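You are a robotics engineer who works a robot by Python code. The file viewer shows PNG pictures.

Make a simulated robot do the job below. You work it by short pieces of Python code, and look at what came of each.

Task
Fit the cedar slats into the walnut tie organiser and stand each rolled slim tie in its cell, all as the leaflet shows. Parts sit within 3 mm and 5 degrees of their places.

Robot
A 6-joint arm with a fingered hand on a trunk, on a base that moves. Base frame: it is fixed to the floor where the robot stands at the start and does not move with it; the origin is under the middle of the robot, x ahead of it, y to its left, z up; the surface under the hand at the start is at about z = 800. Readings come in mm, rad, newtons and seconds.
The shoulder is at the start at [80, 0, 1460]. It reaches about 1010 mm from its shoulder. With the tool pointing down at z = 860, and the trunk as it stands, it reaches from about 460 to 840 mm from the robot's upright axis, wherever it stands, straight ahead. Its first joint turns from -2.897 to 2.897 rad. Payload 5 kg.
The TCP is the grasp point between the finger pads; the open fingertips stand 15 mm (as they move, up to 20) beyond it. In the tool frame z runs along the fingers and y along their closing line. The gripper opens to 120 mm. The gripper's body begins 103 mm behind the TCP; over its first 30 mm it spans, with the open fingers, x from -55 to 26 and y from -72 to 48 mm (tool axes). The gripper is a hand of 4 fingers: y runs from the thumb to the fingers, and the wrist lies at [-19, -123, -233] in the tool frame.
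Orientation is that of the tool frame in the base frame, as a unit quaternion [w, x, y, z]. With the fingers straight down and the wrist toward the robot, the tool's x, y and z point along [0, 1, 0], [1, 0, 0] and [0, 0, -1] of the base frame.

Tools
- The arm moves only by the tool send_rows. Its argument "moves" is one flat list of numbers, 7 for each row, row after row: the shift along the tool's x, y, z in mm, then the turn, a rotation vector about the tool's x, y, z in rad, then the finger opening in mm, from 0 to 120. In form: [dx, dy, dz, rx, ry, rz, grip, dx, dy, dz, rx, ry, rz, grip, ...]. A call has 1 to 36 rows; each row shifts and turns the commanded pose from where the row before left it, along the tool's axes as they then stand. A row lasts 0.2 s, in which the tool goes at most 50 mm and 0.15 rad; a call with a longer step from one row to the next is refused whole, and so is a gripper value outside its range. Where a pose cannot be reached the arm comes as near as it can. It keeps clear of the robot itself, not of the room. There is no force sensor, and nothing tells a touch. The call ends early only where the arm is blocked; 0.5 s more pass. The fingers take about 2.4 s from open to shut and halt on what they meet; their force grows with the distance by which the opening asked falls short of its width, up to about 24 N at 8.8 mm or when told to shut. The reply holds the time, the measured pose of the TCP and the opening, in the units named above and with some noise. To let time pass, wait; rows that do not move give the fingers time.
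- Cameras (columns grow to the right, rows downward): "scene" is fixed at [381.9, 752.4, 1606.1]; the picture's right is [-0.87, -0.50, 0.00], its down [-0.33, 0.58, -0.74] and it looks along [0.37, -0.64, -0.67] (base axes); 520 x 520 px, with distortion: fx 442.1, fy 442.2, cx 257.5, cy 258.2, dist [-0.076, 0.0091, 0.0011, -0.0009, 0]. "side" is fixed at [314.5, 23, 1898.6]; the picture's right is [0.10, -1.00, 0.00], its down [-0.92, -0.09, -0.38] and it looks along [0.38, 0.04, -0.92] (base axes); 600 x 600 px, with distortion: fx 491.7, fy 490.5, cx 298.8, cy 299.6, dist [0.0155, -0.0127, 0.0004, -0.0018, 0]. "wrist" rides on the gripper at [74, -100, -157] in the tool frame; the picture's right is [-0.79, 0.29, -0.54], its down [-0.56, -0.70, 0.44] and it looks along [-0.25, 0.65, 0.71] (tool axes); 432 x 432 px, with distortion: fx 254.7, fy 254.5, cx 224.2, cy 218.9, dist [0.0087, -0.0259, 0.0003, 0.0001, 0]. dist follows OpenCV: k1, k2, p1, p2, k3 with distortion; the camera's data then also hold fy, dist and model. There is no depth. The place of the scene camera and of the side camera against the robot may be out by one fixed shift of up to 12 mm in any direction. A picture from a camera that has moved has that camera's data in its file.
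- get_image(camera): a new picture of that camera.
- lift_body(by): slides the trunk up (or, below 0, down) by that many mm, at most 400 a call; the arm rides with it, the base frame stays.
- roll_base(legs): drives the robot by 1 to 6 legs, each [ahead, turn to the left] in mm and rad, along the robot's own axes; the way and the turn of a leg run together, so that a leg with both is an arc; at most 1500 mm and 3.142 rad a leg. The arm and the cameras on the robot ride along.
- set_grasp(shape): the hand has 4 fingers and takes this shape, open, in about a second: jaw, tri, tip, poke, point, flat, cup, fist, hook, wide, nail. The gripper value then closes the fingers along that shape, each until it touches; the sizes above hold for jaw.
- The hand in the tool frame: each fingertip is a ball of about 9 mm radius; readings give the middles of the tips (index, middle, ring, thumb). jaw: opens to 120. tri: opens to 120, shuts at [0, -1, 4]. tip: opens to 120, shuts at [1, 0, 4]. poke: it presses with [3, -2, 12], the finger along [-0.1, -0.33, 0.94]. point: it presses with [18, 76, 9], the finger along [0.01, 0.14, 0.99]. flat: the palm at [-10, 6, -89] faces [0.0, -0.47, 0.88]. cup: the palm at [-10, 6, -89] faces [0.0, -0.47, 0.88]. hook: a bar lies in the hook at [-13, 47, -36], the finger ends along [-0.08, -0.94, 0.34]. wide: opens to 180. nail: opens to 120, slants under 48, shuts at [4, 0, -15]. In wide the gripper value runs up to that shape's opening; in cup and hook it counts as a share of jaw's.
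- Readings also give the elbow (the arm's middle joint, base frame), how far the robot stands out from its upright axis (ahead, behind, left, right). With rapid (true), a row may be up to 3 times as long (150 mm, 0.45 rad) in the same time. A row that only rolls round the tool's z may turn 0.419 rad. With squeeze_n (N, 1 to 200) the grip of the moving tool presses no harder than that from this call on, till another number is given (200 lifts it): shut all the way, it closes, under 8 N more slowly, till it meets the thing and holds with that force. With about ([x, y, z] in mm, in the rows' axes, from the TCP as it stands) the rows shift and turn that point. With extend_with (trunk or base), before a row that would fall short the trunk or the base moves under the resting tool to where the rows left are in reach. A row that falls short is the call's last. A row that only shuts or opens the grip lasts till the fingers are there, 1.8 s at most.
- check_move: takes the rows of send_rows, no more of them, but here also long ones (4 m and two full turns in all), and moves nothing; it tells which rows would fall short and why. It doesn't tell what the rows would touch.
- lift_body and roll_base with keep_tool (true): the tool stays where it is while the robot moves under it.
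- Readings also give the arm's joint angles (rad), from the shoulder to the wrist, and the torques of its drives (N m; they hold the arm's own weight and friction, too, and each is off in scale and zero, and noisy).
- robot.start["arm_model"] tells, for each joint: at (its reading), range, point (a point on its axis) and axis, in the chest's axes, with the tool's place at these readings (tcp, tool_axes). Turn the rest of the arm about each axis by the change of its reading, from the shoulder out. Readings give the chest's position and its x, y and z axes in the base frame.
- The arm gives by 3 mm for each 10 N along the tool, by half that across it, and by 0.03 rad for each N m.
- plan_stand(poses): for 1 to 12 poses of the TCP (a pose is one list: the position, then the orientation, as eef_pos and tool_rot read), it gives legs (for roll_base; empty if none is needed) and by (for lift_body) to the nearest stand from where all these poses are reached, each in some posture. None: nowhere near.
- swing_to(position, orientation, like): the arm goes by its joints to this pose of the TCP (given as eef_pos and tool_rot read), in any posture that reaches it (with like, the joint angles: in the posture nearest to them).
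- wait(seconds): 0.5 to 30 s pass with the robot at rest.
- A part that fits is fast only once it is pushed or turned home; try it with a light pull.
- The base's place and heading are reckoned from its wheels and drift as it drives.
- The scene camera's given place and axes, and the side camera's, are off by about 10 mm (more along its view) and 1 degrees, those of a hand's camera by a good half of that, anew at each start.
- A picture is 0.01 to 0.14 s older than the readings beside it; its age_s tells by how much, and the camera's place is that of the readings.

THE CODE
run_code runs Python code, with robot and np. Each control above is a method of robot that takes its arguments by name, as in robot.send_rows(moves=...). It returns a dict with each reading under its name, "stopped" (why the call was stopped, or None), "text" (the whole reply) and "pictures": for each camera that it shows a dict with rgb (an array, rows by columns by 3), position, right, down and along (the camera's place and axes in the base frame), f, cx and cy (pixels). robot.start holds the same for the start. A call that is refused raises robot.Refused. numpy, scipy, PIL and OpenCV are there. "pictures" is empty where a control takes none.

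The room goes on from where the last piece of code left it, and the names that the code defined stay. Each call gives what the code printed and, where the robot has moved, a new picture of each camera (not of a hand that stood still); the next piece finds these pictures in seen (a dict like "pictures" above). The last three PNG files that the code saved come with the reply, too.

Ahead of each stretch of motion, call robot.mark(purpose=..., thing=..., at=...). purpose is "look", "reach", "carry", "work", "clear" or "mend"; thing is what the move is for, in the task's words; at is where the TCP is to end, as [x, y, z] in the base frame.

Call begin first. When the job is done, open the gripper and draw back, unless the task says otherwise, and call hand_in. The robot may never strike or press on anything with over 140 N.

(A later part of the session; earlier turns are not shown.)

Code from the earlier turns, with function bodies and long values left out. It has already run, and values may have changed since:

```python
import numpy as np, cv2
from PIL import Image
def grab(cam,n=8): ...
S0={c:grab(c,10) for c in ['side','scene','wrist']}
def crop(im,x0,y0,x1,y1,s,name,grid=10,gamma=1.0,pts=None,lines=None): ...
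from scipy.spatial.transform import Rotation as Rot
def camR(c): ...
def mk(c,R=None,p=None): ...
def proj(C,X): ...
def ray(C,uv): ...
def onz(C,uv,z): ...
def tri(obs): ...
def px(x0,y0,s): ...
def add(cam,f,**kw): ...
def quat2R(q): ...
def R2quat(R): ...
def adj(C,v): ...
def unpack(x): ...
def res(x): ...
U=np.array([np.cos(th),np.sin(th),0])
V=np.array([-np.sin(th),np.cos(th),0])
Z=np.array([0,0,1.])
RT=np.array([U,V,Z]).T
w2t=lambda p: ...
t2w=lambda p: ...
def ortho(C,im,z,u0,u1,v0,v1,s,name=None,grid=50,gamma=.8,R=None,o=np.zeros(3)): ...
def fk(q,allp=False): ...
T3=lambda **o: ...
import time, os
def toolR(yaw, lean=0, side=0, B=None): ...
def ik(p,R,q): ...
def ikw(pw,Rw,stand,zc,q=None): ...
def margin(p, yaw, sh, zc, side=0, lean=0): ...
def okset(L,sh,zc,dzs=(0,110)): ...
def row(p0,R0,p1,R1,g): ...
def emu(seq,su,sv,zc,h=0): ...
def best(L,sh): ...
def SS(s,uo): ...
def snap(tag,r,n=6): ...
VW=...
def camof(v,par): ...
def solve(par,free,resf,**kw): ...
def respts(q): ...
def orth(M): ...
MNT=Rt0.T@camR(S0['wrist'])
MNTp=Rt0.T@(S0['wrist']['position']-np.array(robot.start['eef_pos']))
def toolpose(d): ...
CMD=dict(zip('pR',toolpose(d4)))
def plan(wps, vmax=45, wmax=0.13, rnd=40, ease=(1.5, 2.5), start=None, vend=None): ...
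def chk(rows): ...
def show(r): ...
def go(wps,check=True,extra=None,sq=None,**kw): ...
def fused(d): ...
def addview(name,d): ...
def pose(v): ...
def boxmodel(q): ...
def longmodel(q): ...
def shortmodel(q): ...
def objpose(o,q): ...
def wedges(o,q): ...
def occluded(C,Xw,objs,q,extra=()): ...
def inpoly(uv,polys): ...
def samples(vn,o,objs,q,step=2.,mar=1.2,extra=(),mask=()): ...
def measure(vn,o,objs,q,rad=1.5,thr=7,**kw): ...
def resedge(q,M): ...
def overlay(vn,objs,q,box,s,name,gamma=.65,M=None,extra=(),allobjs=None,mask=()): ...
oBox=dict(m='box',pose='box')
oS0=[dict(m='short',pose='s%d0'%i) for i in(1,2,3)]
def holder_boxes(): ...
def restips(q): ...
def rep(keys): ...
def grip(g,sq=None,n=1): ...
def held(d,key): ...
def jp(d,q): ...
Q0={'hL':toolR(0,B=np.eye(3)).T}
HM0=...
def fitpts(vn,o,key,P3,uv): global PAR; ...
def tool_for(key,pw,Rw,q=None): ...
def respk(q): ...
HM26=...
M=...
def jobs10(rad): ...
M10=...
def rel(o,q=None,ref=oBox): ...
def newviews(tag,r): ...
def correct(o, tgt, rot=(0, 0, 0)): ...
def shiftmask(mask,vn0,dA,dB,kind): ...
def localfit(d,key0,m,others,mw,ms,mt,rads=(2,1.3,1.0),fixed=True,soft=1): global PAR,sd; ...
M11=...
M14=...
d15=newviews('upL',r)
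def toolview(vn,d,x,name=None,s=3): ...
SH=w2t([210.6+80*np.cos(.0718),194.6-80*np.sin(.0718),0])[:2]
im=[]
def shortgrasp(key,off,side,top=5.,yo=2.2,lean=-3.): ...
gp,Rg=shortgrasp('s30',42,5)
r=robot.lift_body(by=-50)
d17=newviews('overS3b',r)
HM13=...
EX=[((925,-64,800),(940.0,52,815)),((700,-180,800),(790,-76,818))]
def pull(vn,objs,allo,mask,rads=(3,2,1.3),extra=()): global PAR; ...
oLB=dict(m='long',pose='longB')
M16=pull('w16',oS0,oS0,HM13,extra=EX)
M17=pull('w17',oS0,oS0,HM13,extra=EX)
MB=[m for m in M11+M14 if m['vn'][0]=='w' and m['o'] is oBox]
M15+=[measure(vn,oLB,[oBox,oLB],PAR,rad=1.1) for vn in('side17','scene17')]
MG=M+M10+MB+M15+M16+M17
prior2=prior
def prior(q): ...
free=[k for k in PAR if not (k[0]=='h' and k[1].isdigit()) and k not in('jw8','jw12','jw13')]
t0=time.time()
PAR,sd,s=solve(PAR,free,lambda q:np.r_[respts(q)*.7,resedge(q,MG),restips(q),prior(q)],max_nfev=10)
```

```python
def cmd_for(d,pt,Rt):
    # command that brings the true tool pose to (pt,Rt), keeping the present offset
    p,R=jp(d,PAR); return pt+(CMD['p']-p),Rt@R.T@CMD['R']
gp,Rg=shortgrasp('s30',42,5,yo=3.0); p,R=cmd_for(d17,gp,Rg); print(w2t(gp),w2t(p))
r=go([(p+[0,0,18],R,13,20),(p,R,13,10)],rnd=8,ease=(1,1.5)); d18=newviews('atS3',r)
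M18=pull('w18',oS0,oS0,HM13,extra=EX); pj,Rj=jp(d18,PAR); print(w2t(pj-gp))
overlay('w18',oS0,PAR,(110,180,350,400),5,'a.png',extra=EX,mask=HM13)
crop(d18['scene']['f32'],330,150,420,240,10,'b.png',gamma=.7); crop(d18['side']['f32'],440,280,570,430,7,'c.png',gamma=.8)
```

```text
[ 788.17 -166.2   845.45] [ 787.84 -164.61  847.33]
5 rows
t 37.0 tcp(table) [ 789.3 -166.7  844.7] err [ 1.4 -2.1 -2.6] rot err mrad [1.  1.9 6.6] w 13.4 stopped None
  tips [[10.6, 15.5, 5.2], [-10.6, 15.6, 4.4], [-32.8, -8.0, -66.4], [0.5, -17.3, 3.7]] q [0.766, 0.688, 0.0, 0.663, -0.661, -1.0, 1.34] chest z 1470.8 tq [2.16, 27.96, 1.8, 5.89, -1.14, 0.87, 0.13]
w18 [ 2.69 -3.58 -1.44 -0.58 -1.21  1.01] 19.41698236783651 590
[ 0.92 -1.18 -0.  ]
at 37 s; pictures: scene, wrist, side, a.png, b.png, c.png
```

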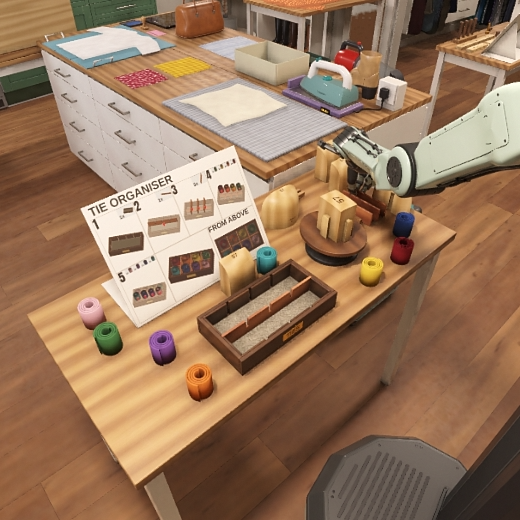

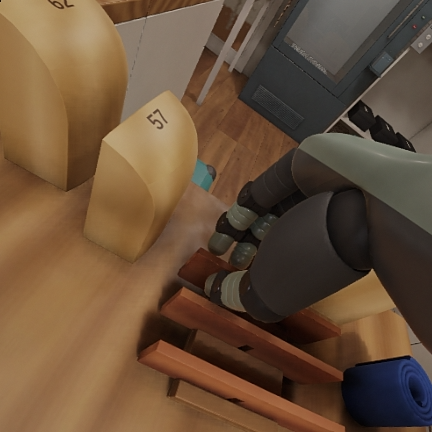

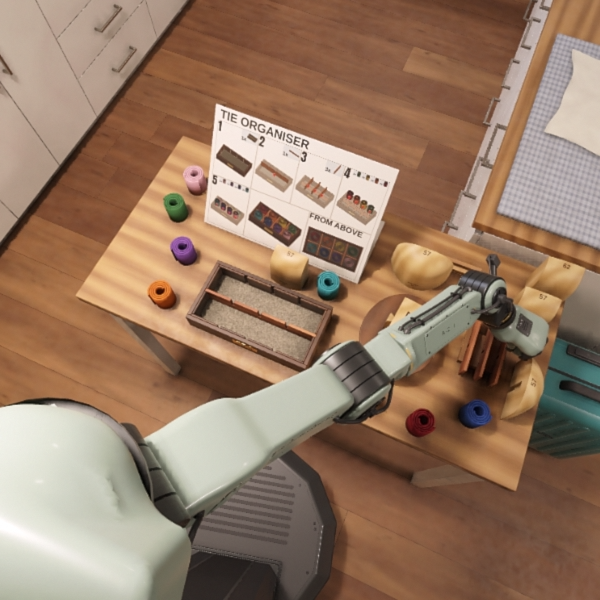

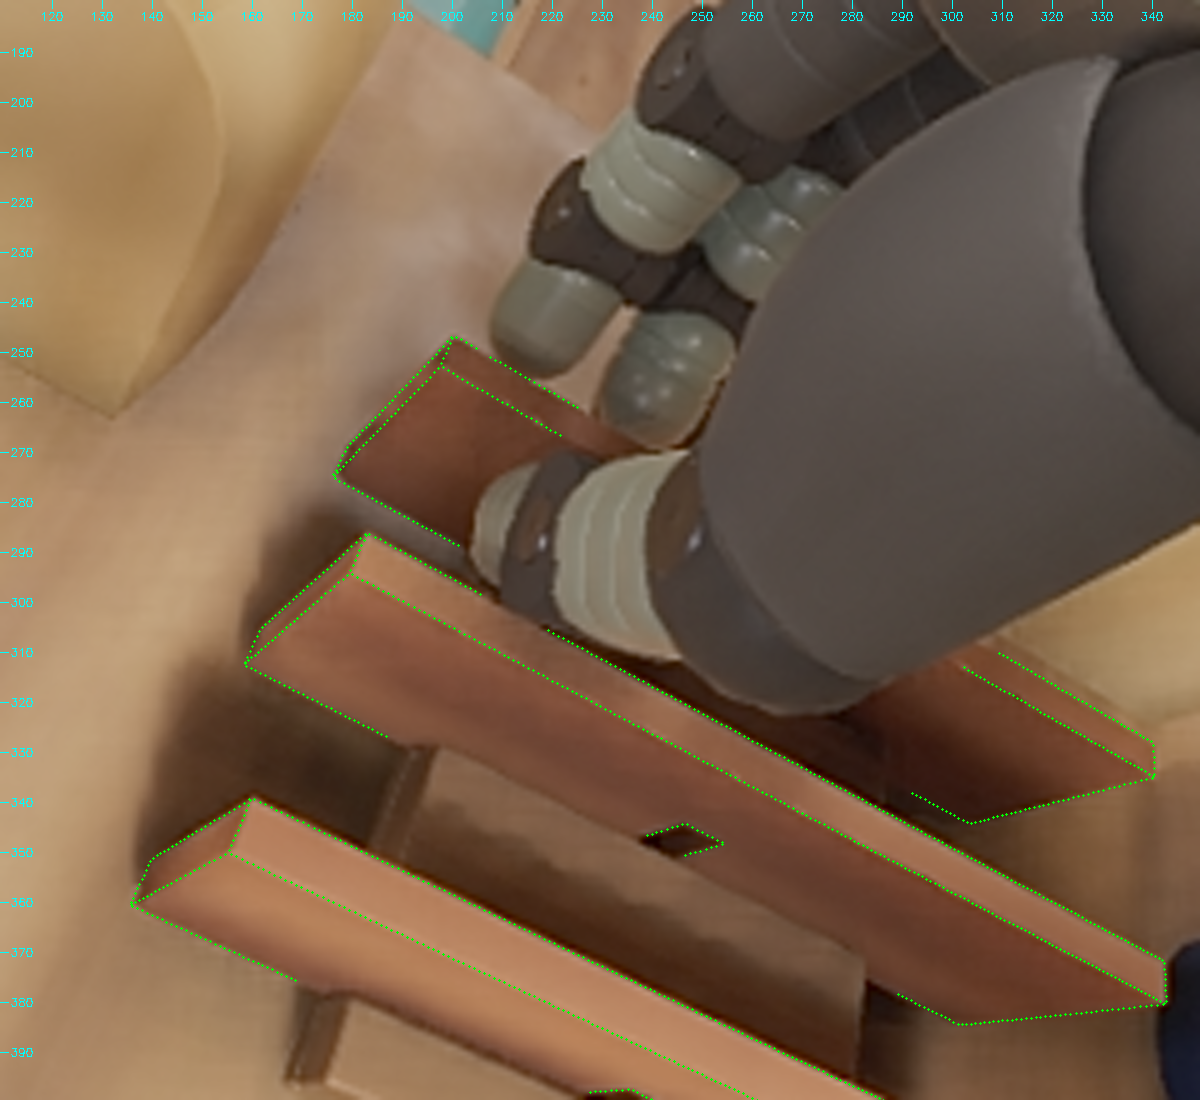

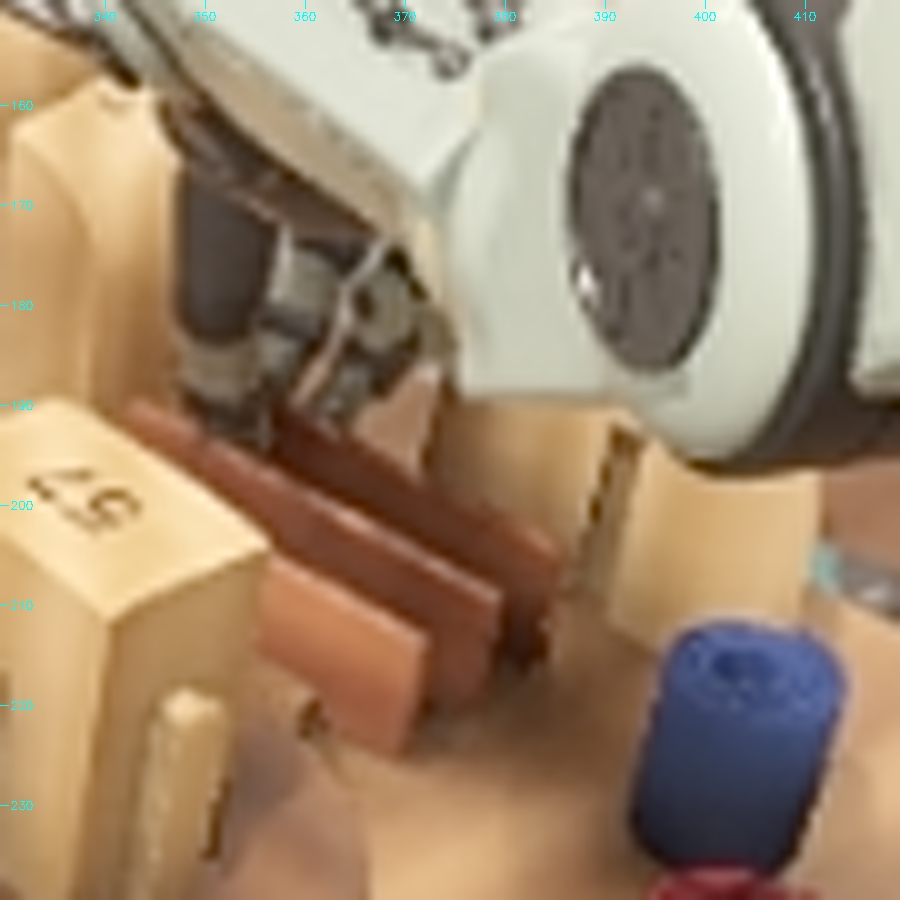

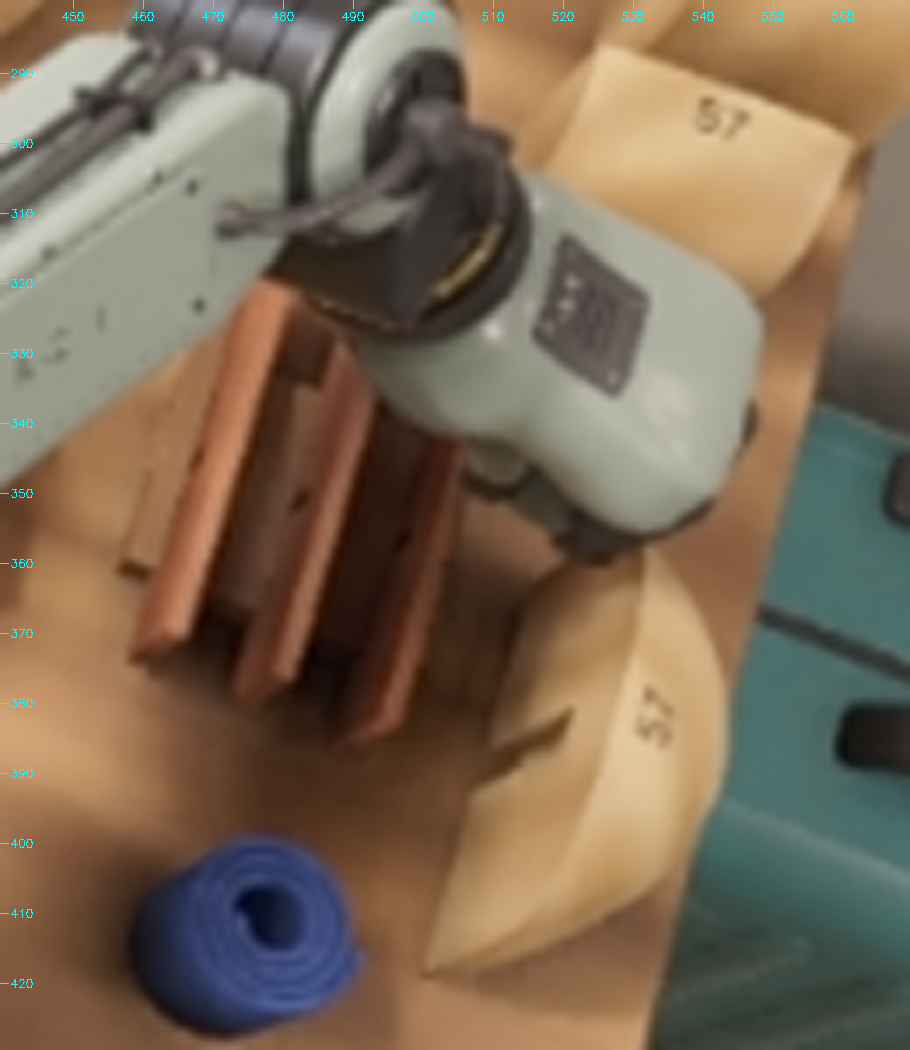

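```python
r=grip(0,sq=15)
robot.mark(purpose='carry',thing='short cedar slat',at=[float(a) for a in t2w([659,296,851])])
p=CMD['p'].copy()
r=go([(p+[0,0,20],CMD['R'],0,12),(p+[0,0,100],CMD['R'],0)],rnd=5); d19=newviews('liftS3',r)
def inhand(d,key,okey,side):
    ps,Rs=pose(PAR[okey]); p,R=jp(d,PAR); Q0[key]=toolR(-90,0,side,B=np.eye(3)).T
    PAR[key]=np.r_[R.T@(ps-p),Rot.from_matrix(R.T@Rs@Q0[key].T).as_rotvec()]
inhand(d18,'hS3','s30',5); print(PAR['hS3'])
oS19=dict(m='short',pose=held(d19,'hS3'))
overlay('w19',[oS19],PAR,(150,210,370,370),5.5,'a.png',mask=HM0)
```

```text
t 38.9 tcp(table) [ 789.1 -166.6  844.8] err [ 1.3 -2.  -2.5] rot err mrad [ 1.4 -0.1  4.7] w 0.3 stopped None
  tips [[11.0, 7.4, 4.9], [-12.7, 8.3, 5.1], [-33.0, -7.2, -74.9], [-0.7, -12.4, 3.4]] q [0.766, 0.688, 0.0, 0.665, -0.661, -1.0, 1.34] chest z 1470.8 tq [1.63, 28.56, 1.42, 6.87, -1.1, 0.94, 0.01]
6 rows
t 40.6 tcp(table) [ 786.2 -165.1  947.3] err [-1.6 -0.5 -0. ] rot err mrad [ 1.4 -0.1  4.7] w 0.3 stopped None
  tips [[11.0, 7.4, 4.9], [-12.7, 8.3, 5.1], [-33.1, -4.9, -77.2], [-0.7, -12.4, 3.4]] q [0.766, 0.616, 0.0, 1.098, -0.567, -1.297, 1.112] chest z 1470.8 tq [1.77, 27.91, 1.1, 6.15, -1.06, 1.16, 0.02]
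[-42.26  -3.88  -9.09   0.04  -0.     0.  ]
at 41 s; pictures: scene, wrist, side, a.png
```

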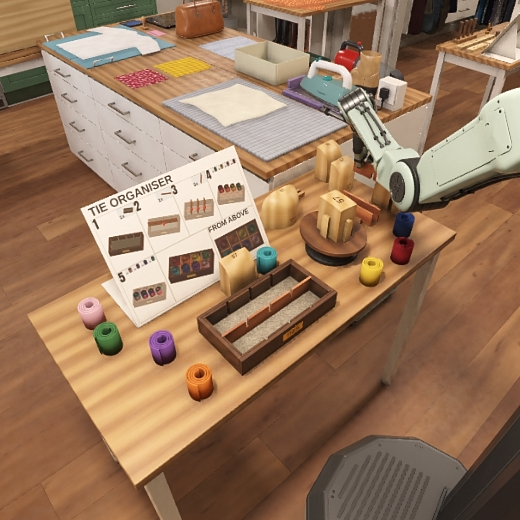

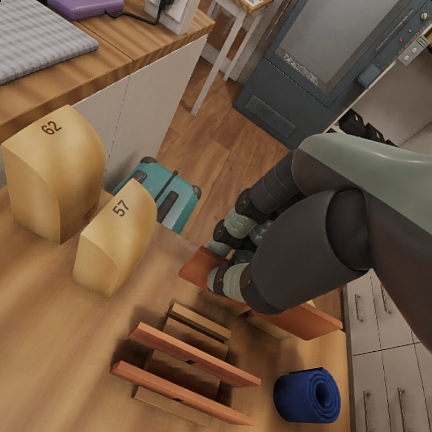

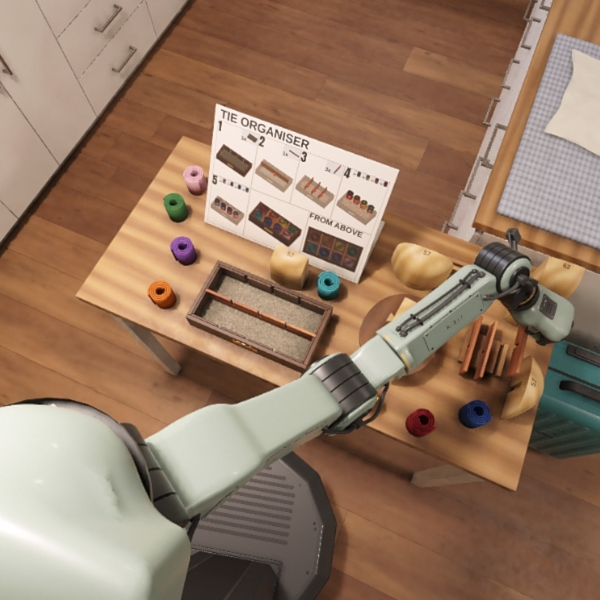

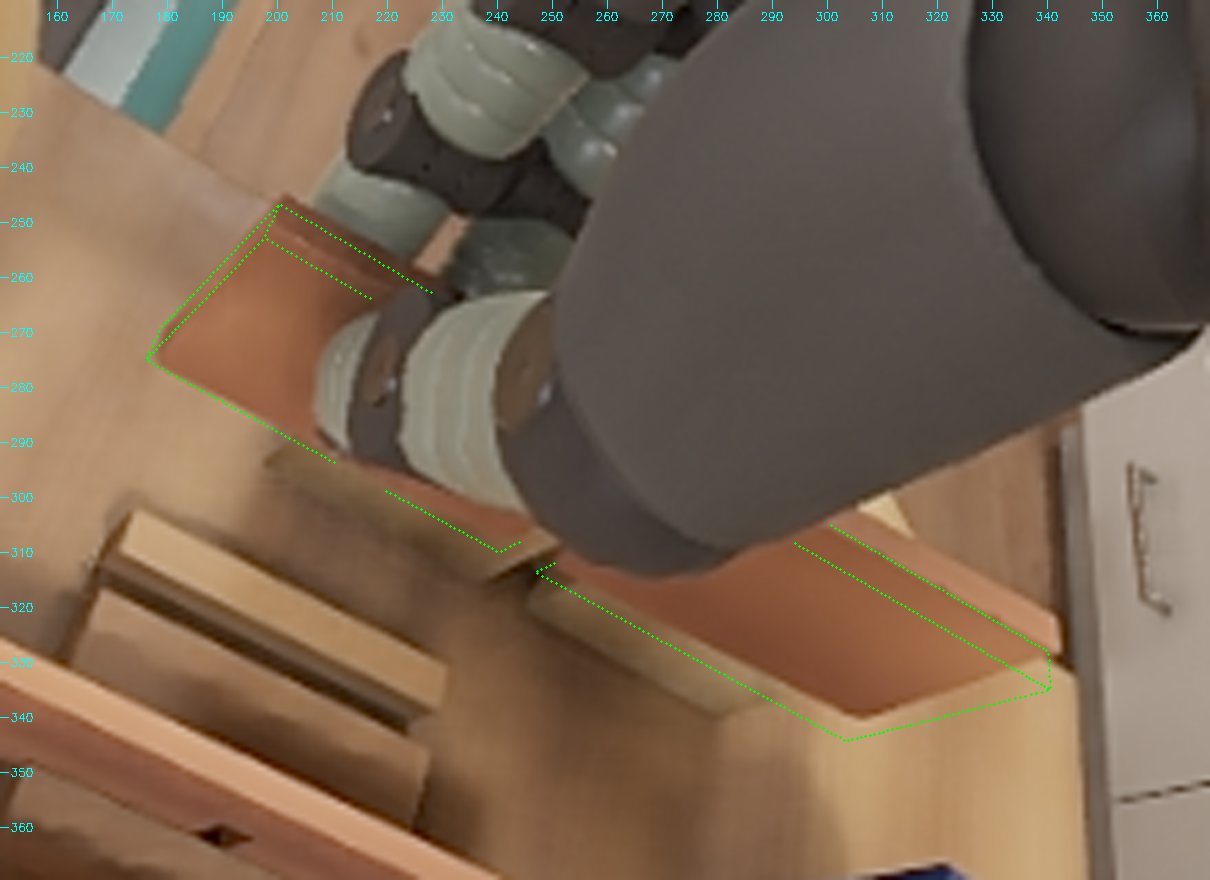

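```python
f=px(150,210,5.5)
print(fitpts('w19',oS19,'hS3',[(-69,-3,0),(-69,3,0),(-69,3,-43.4),(69,-3,0),(69,3,-43.4)],[f(1058,617),f(1061,655),f(862,718),f(287,194),f(155,360)]))
HM0=[[(205,282),(209,268),(222,261),(229,261),(208,246),(207,240),(212,222),(240,180),(300,130),(432,130),(432,360),(345,290),(304,303),(283,313),(268,317),(250,311),(243,305),(212,295),(205,289)]]
def fitheld(vn,o,key,rads=(2,1.2,1.0)):
    global PAR,sd
    for rad in rads:
        Ml=[measure(vn,o,[o],PAR,rad=rad,mask=HM0,thr=4)]
        PAR,sd,s=solve(PAR,[key],lambda q:resedge(q,Ml))
    rep([key]); print(s.cost,len(s.fun)); return Ml
Ml=fitheld('w19',oS19,'hS3')
overlay('w19',[oS19],PAR,(150,210,370,370),5.5,'a.png',mask=HM0,M=Ml)
```

```text
[ 0.01 -0.03  0.13 -0.07 -0.18  0.1  -0.06  0.09  0.08 -0.09]
hS3 [-41.97  -0.19 -10.11  93.08 -16.75 -16.51] +- [0.2  0.37 0.56 4.16 5.47 3.71]
5.74431421029069 171
at 41 s; pictures: a.png
```

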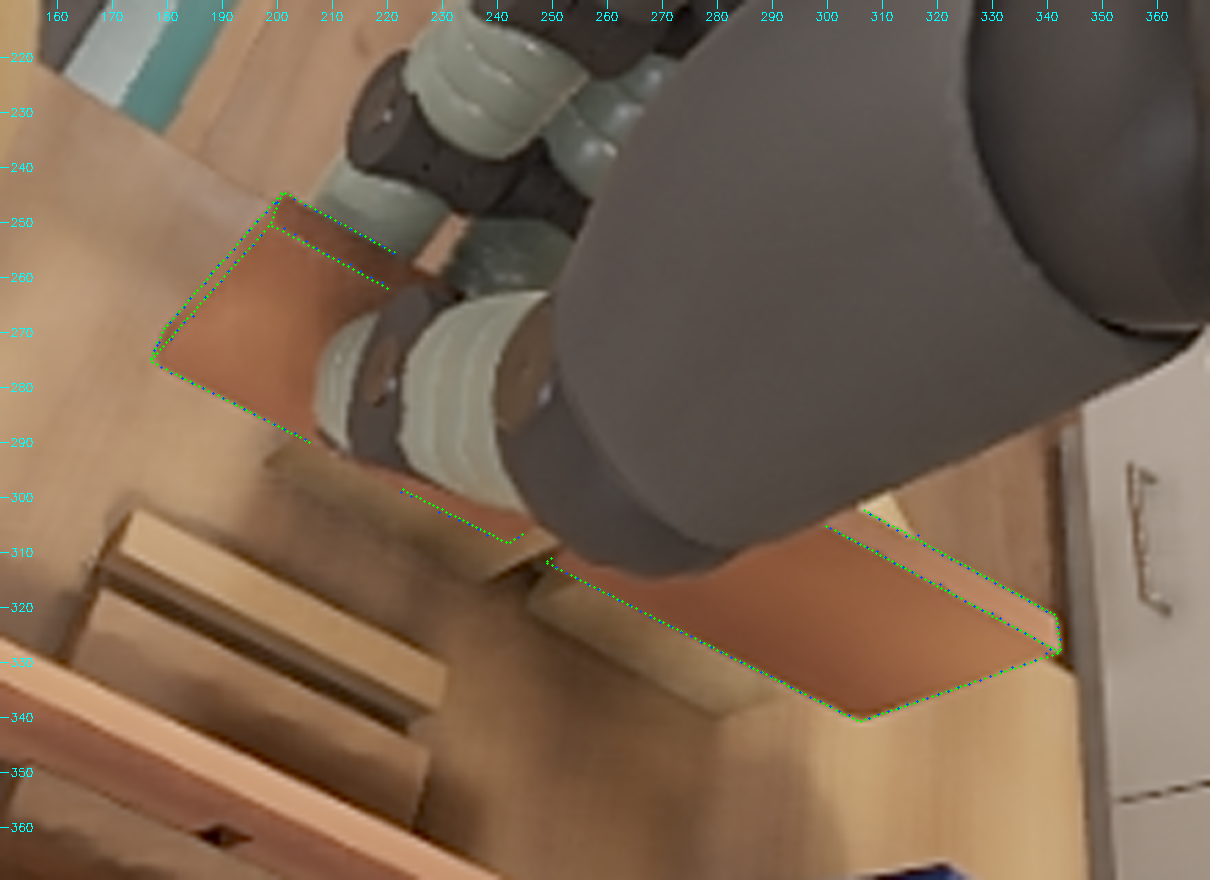

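```python
pb,Rb=pose(PAR['box'])
ph,Rh=tool_for('hS3',pb+Rb@np.array([0,-68,43.4+5]),Rb); ph=ph+t2w([-.7,0,1.5]); print(w2t(ph))
r=go([(t2w([783,-70,1020]),Rh,0),(t2w([750,125,1020]),Rh,0),(ph+[0,0,35],Rh,0),(ph,Rh,0,25)],rnd=[45,60,22]); d20=newviews('hovS3',r)
oS20=dict(m='short',pose=held(d20,'hS3'))
overlay('w20',[oS20,oBox,oLB],PAR,(100,150,432,432),3.6,'a.png',mask=HM0)
overlay('scene20',[oS20,oBox,oLB],PAR,(190,230,350,385),7,'b.png',gamma=.8); overlay('side20',[oS20,oBox,oLB],PAR,(175,240,355,380),6,'c.png',gamma=.8)
```

```text
[658.73 296.79 900.14]
16 rows
t 44.0 tcp(table) [656.  294.7 898.1] err [-2.8 -2.1 -2. ] rot err mrad [-0.7 -0.3  2.1] w 0.3 stopped None
  tips [[11.0, 7.4, 4.9], [-11.1, 7.8, 4.2], [-33.1, -4.9, -77.2], [-0.7, -12.4, 3.4]] q [-0.148, 0.141, 0.0, 1.669, -0.768, -1.948, 1.778] chest z 1470.8 tq [2.65, 15.91, 1.34, 5.23, -1.4, 0.32, 0.11]
at 44 s; pictures: scene, wrist, side, a.png, b.png, c.png
```

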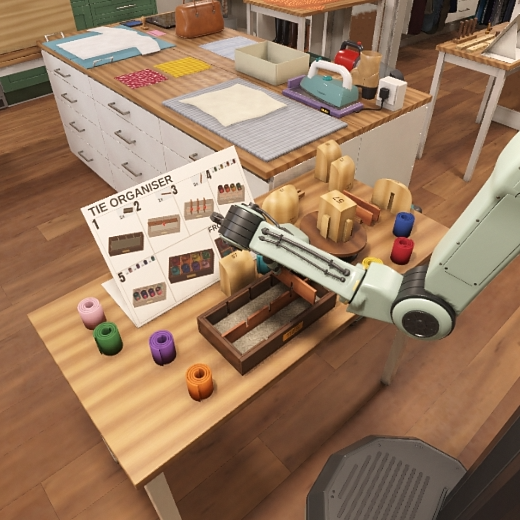

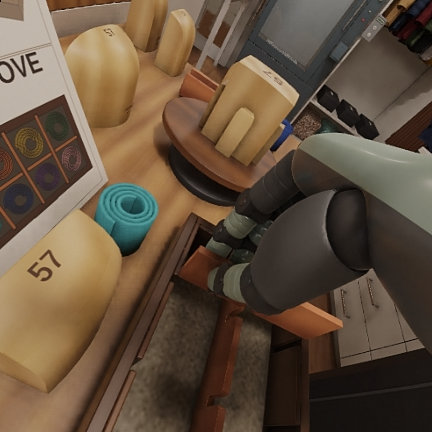

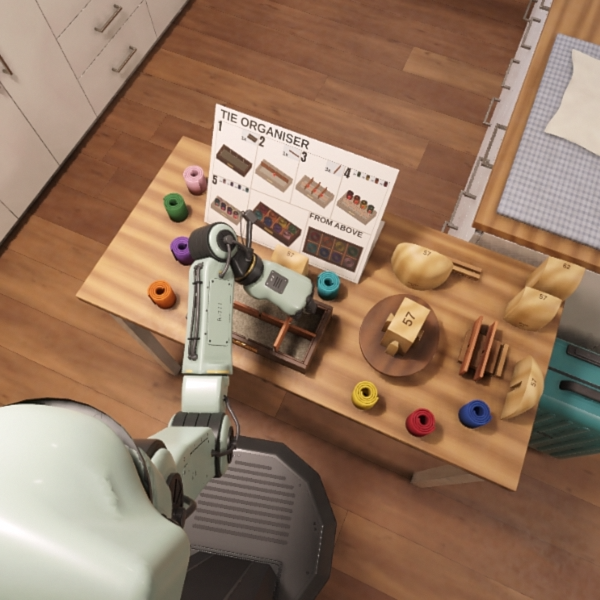

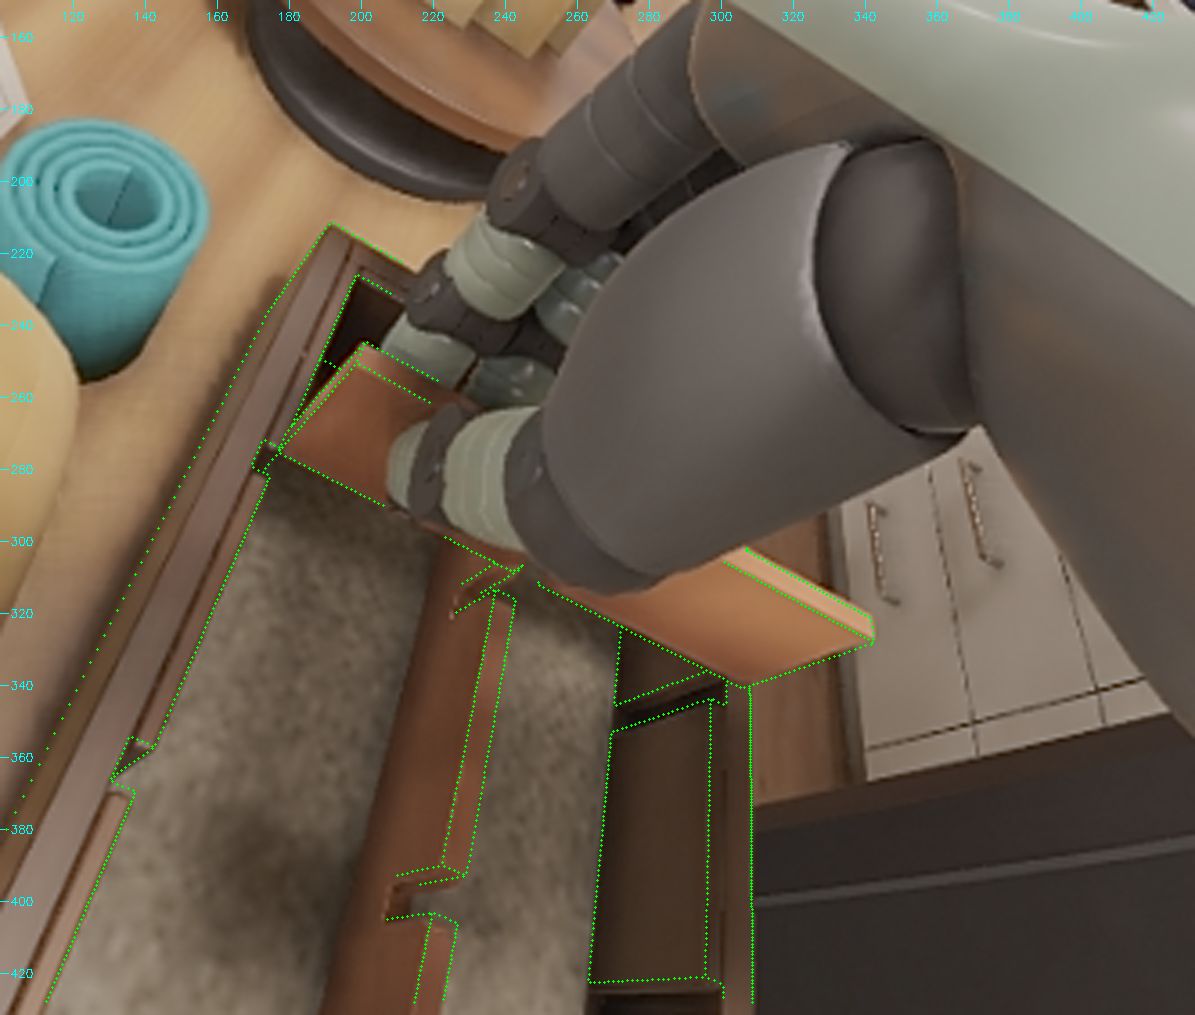

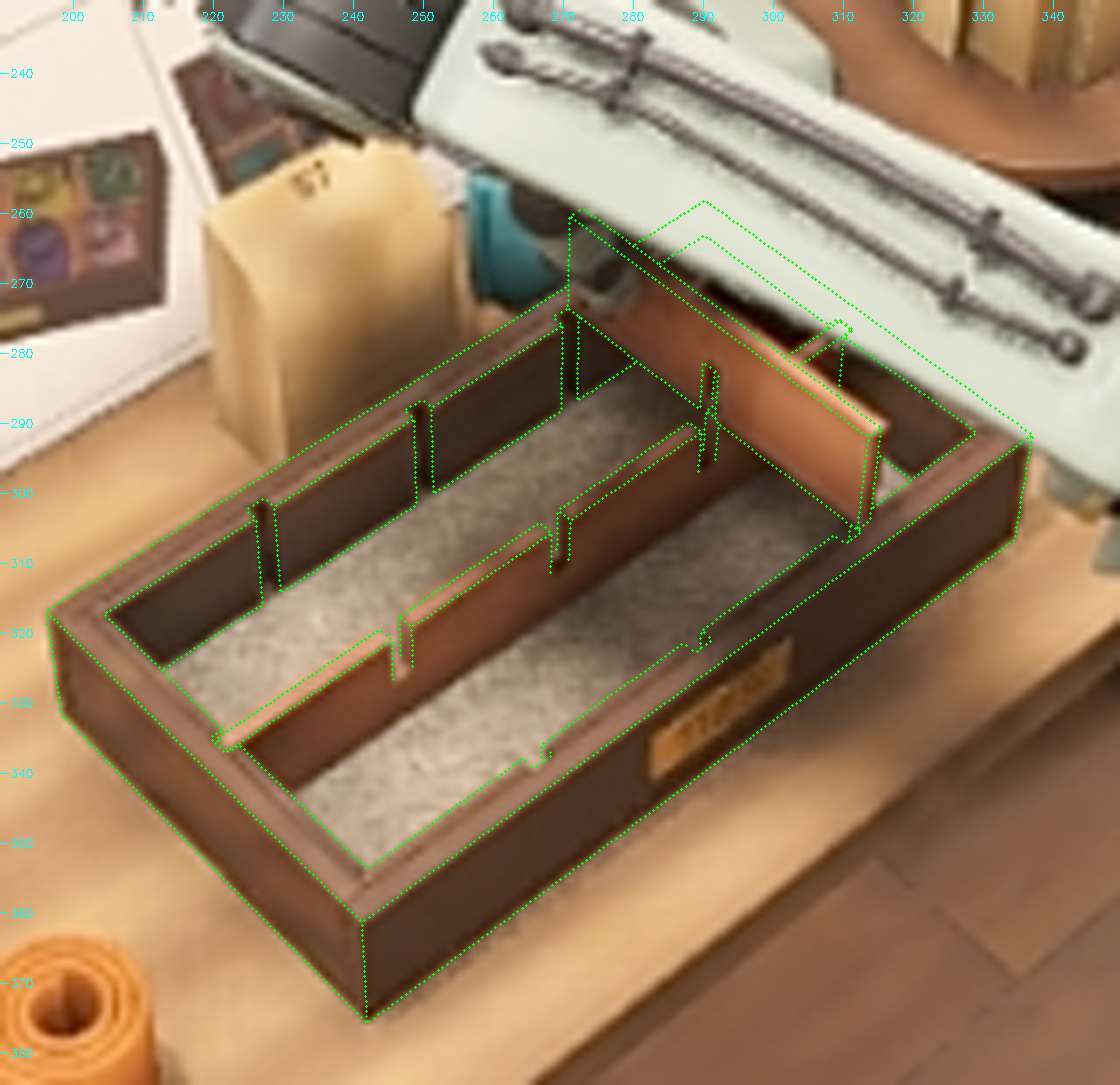

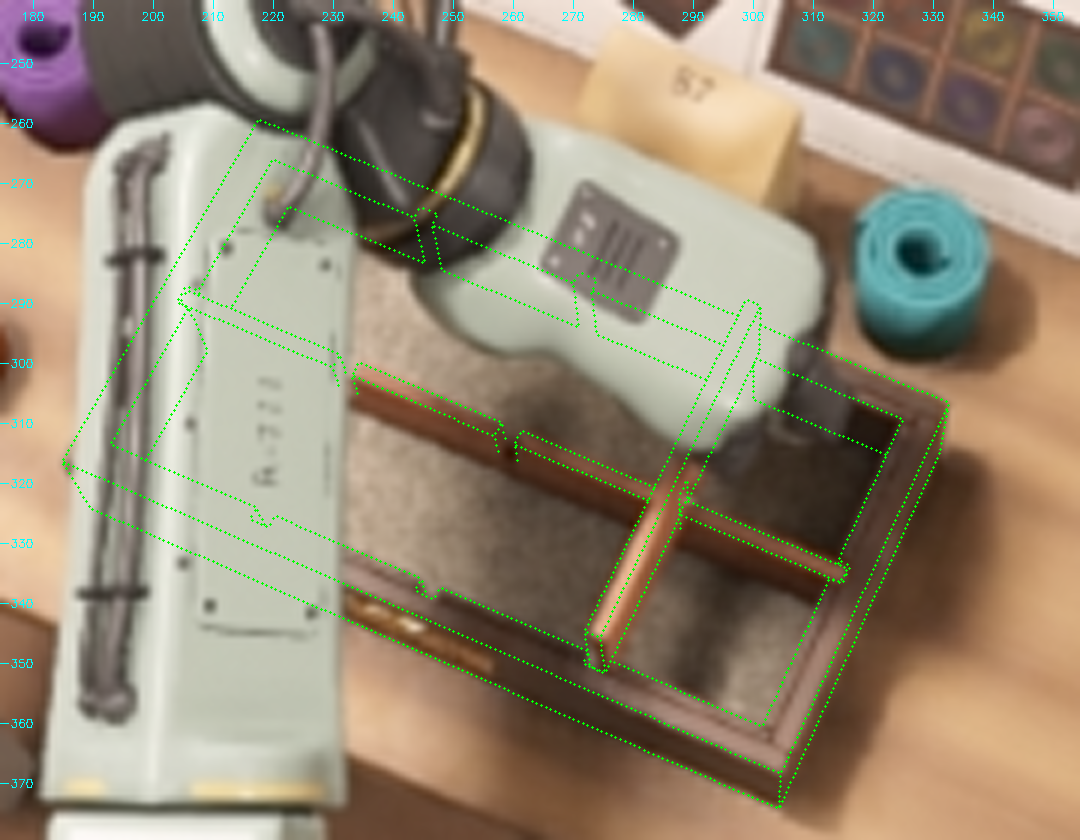

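```python
def localfit(d,key0,m,others,mw,ms,mt,rads=(2,1.3,1.0),fixed=True,soft=1):
    global PAR,sd
    n=d['n']; key='h%d'%n; PAR[key]=PAR[key0].copy(); Q0[key]=Q0[key0]; o=dict(m=m,pose=held(d,key)); O=[o]+others; j=VW[d['vn']]['jit']; h0=PAR[key0].copy()
    for rad in rads:
        Ml=[measure(d['vn'],x,O,PAR,rad=rad,mask=mw,thr=4) for x in O]
        if fixed: Ml+=[measure('scene%d'%n,o,O,PAR,rad=1.1,mask=ms),measure('side%d'%n,o,O,PAR,rad=1.1,mask=mt)]
        PAR,sd,s=solve(PAR,[key,j],lambda q:np.r_[resedge(q,Ml),q[j]/([.0015]*3+[.8]*3),(q[key]-h0)/np.array([1,1,1,.03,.03,.03])/soft],max_nfev=15)
    rep([key,j]); print('cost',s.cost,len(s.fun),'rel',*rel(o))
    if m=='short':
        p,R=objpose(o,PAR); pb,Rb=pose(PAR['box']); print('bottom ends: far',Rb.T@(p+R@[69,0,-43.4]-pb),'near',Rb.T@(p+R@[-69,0,-43.4]-pb))
    return o,key,Ml
handS20=[[(215,230),(350,230),(350,303),(300,277),(281,266),(281,272),(275,276),(269,272),(255,260)]]
handT20=[[(180,240),(300,240),(316,290),(314,312),(300,321),(288,317),(262,302),(236,290),(236,380),(180,380)]]
oS20,k20,M20=localfit(d20,'hS3','short',[oBox,oLB],HM0,handS20,handT20)
overlay('w20',[oS20,oBox,oLB],PAR,(150,230,360,380),5.7,'a.png',mask=HM0,M=M20,gamma=.55)
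overlay('scene20',[oS20,oBox,oLB],PAR,(260,255,330,320),12,'b.png',gamma=.8,M=M20); overlay('side20',[oS20,oBox,oLB],PAR,(255,305,315,365),12,'c.png',gamma=.8,M=M20)
```

```text
h20 [-41.71   0.36  -9.58  89.19 -27.69 -21.66] +- [0.12 0.2  0.3  3.49 4.21 2.71]
jw20 [ 1.12  1.    0.33  0.   -1.2   0.11] +- [1.32 1.19 0.69 0.22 0.3  0.28]
cost 56.46470239922101 799 rel [ -1.94 -72.46  48.06] [-3.48 12.22  6.99]
bottom ends: far [ 66.52 -72.13   3.82] near [-71.46 -73.09   5.51]
at 44 s; pictures: a.png, b.png, c.png
```

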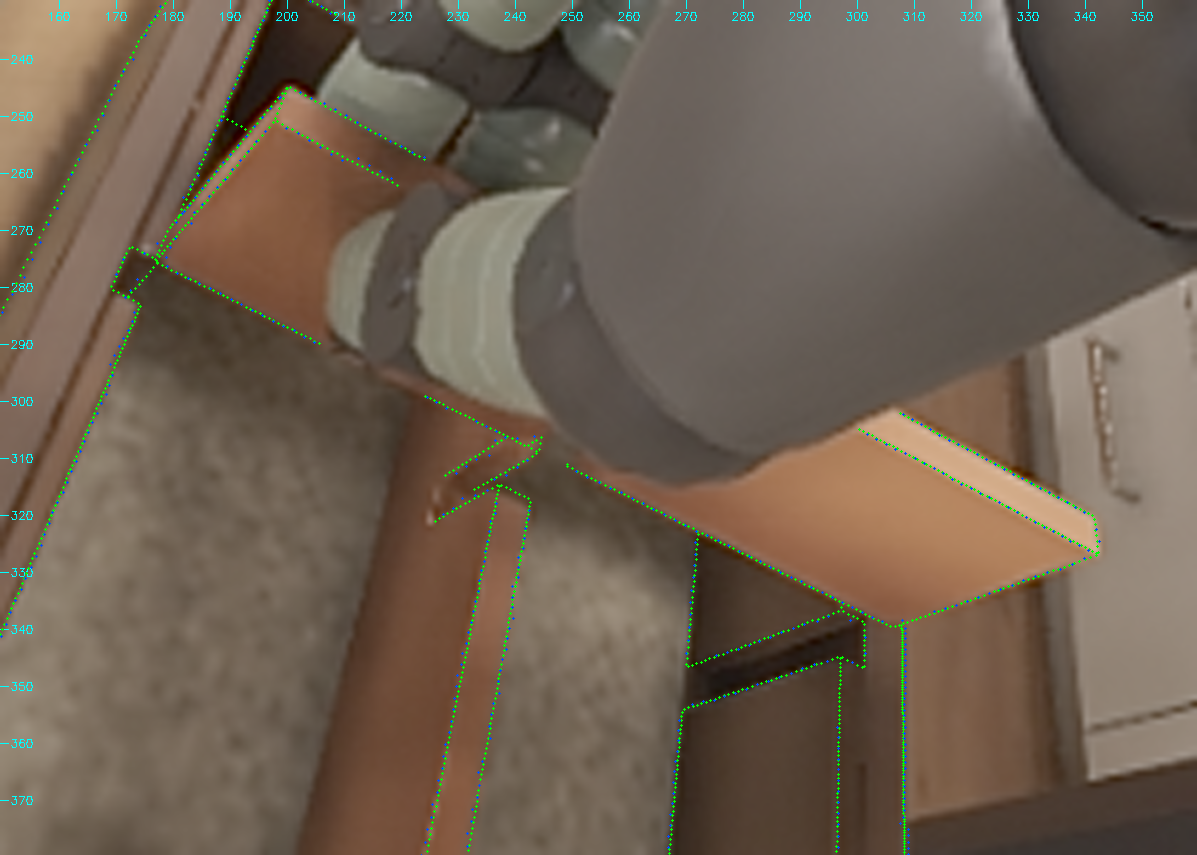

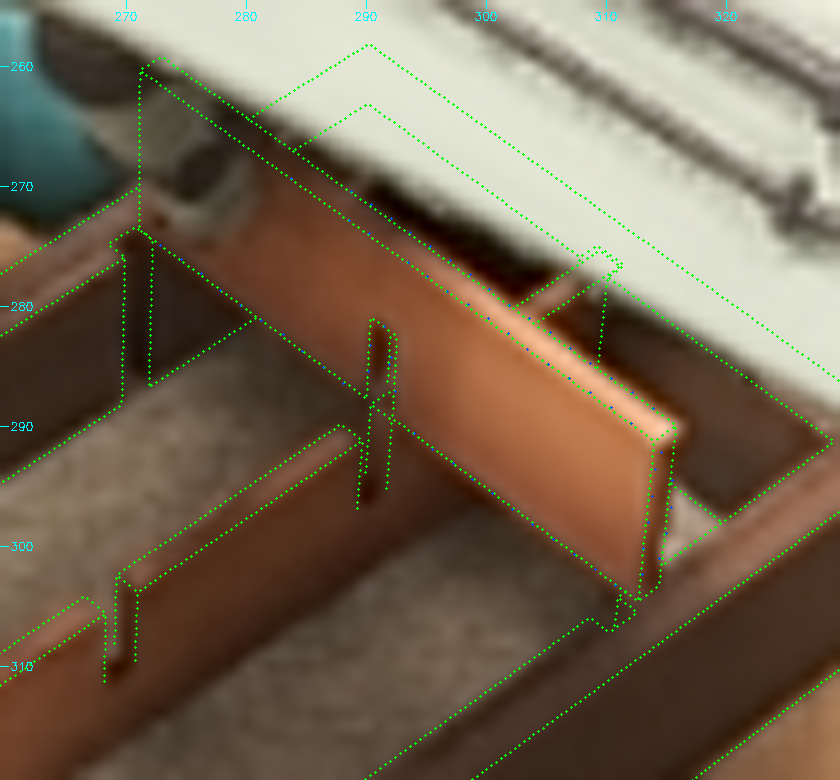

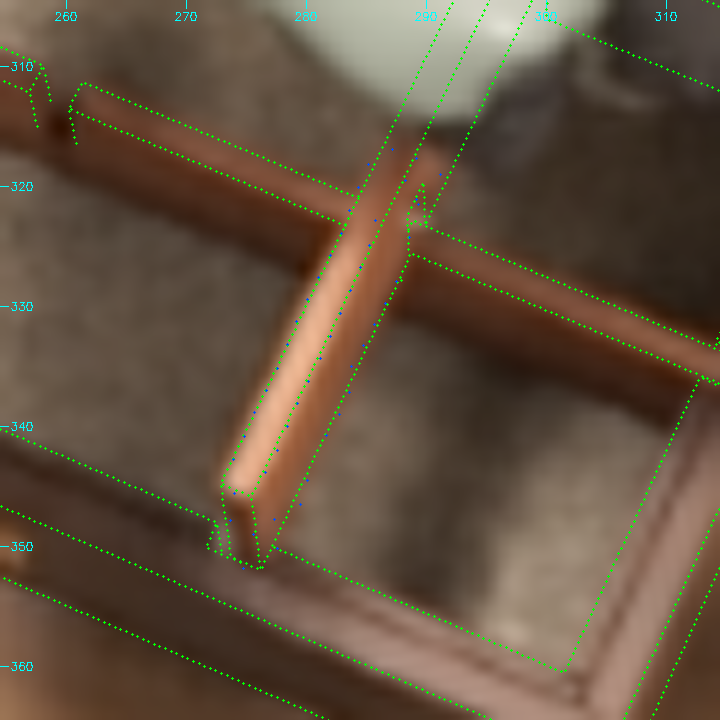

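```python
p,R=correct(oS20,(-.3,-68.1,45.4))
r=go([(p,R,0,6)],ease=(1,1)); d21=newviews('hovS3b',r)
oS21,k21,M21=localfit(d21,k20,'short',[oBox,oLB],HM0,shiftmask(handS20,0,d20,d21,'scene'),shiftmask(handT20,0,d20,d21,'side'))
overlay('w21',[oS21,oBox,oLB],PAR,(150,230,360,380),5.7,'a.png',mask=HM0,gamma=.55)
```

```text
2 rows
t 44.9 tcp(table) [660.1 297.9 896.3] err [-0.3 -2.9 -1.7] rot err mrad [-1.6 -2.4 -0.4] w 0.3 stopped None
  tips [[11.0, 7.4, 4.9], [-11.1, 7.8, 4.2], [-33.1, -4.9, -77.2], [-0.7, -12.4, 3.4]] q [-0.155, 0.147, 0.0, 1.655, -0.766, -1.943, 1.806] chest z 1470.8 tq [0.73, 16.56, 1.82, 5.01, -1.38, 0.22, 0.21]
h21 [-41.9    0.97  -9.    88.12 -35.87 -20.07] +- [0.13 0.2  0.31 3.53 4.53 2.88]
jw21 [ 1.68  0.77  0.5  -0.29 -0.84  0.9 ] +- [1.44 1.23 0.68 0.22 0.33 0.29]
cost 70.8802524978347 1222 rel [  0.75 -68.64  45.47] [-1.77  6.01 -4.22]
bottom ends: far [ 69.49 -69.01   1.65] near [-68.51 -68.43   2.48]
at 45 s; pictures: scene, wrist, side, a.png
```

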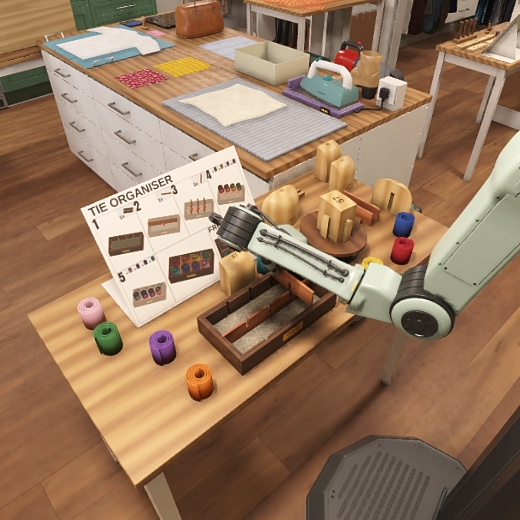

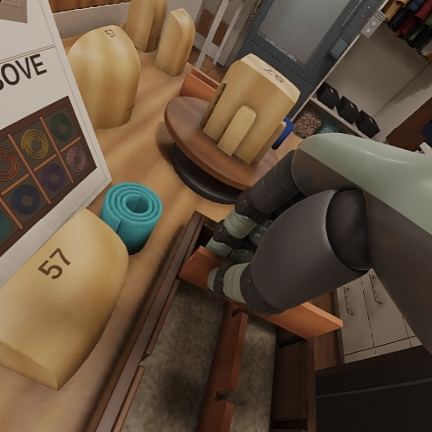

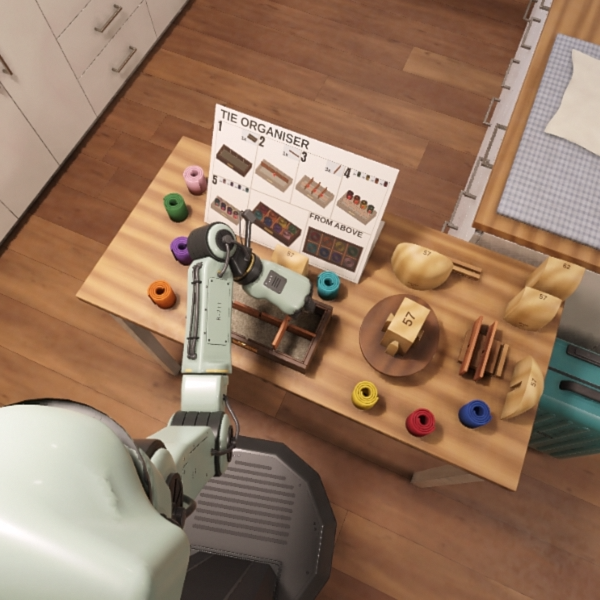

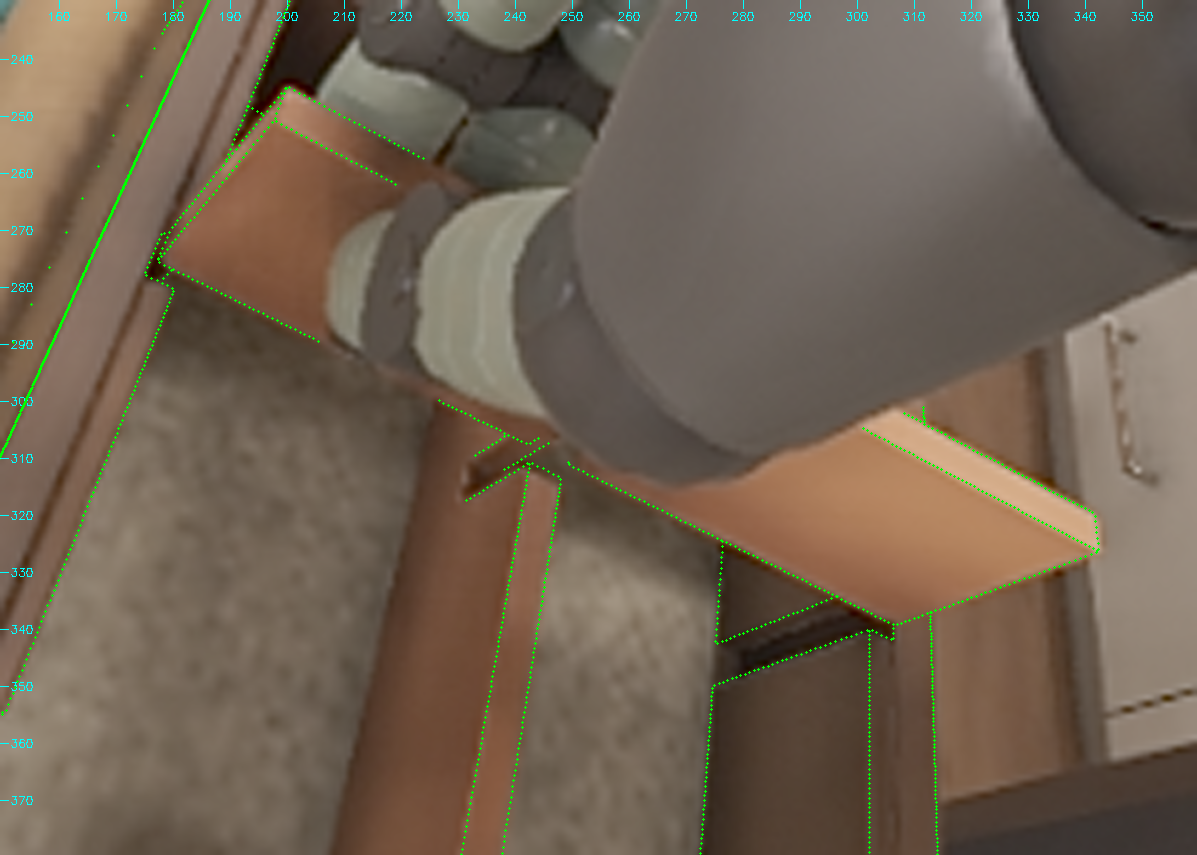

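```python
p,R=correct(oS21,(0,-68.0,45.2)); R=Rot.from_rotvec(Rot.from_matrix(R@CMD['R'].T).as_rotvec()*.5).as_matrix()@CMD['R']; p=CMD['p']+Rb@np.array([-.6,.65,-.2])
r=go([(p,R,0,1.5),(p+[0,0,-5.5],R,0,2.5)],ease=(.5,.5),rnd=.1); d22=newviews('inS3',r)
oS22,k22,M22=localfit(d22,k21,'short',[oBox,oLB],HM0,shiftmask(handS20,0,d20,d22,'scene'),shiftmask(handT20,0,d20,d22,'side'))
overlay('w22',[oS22,oBox,oLB],PAR,(150,230,360,380),5.7,'a.png',mask=HM0,gamma=.55)
```

```text
4 rows
t 45.9 tcp(table) [659.1 299.6 889.4] err [-0.8 -1.9 -2.9] rot err mrad [-2.4  0.6 -2.5] w 0.4 stopped None
  tips [[11.0, 7.4, 4.9], [-11.1, 7.8, 4.2], [-33.1, -4.9, -77.2], [-0.7, -12.4, 3.4]] q [-0.161, 0.145, 0.0, 1.639, -0.761, -1.934, 1.822] chest z 1470.8 tq [1.87, 15.7, 1.88, 4.46, -0.96, -0.11, -0.01]
h22 [-41.39   0.3  -10.54  61.39 -58.97 -19.14] +- [0.12 0.2  0.29 3.48 4.17 2.77]
jw22 [ 2.24  1.78 -0.59 -0.16 -1.21  0.87] +- [1.48 1.39 0.65 0.24 0.33 0.31]
cost 72.38502771311691 1339 rel [  0.17 -66.05  40.77] [-27.87  31.17  -9.38]
bottom ends: far [ 67.78 -67.93  -4.73] near [-70.15 -66.58  -0.45]
at 46 s; pictures: scene, wrist, side, a.png
```

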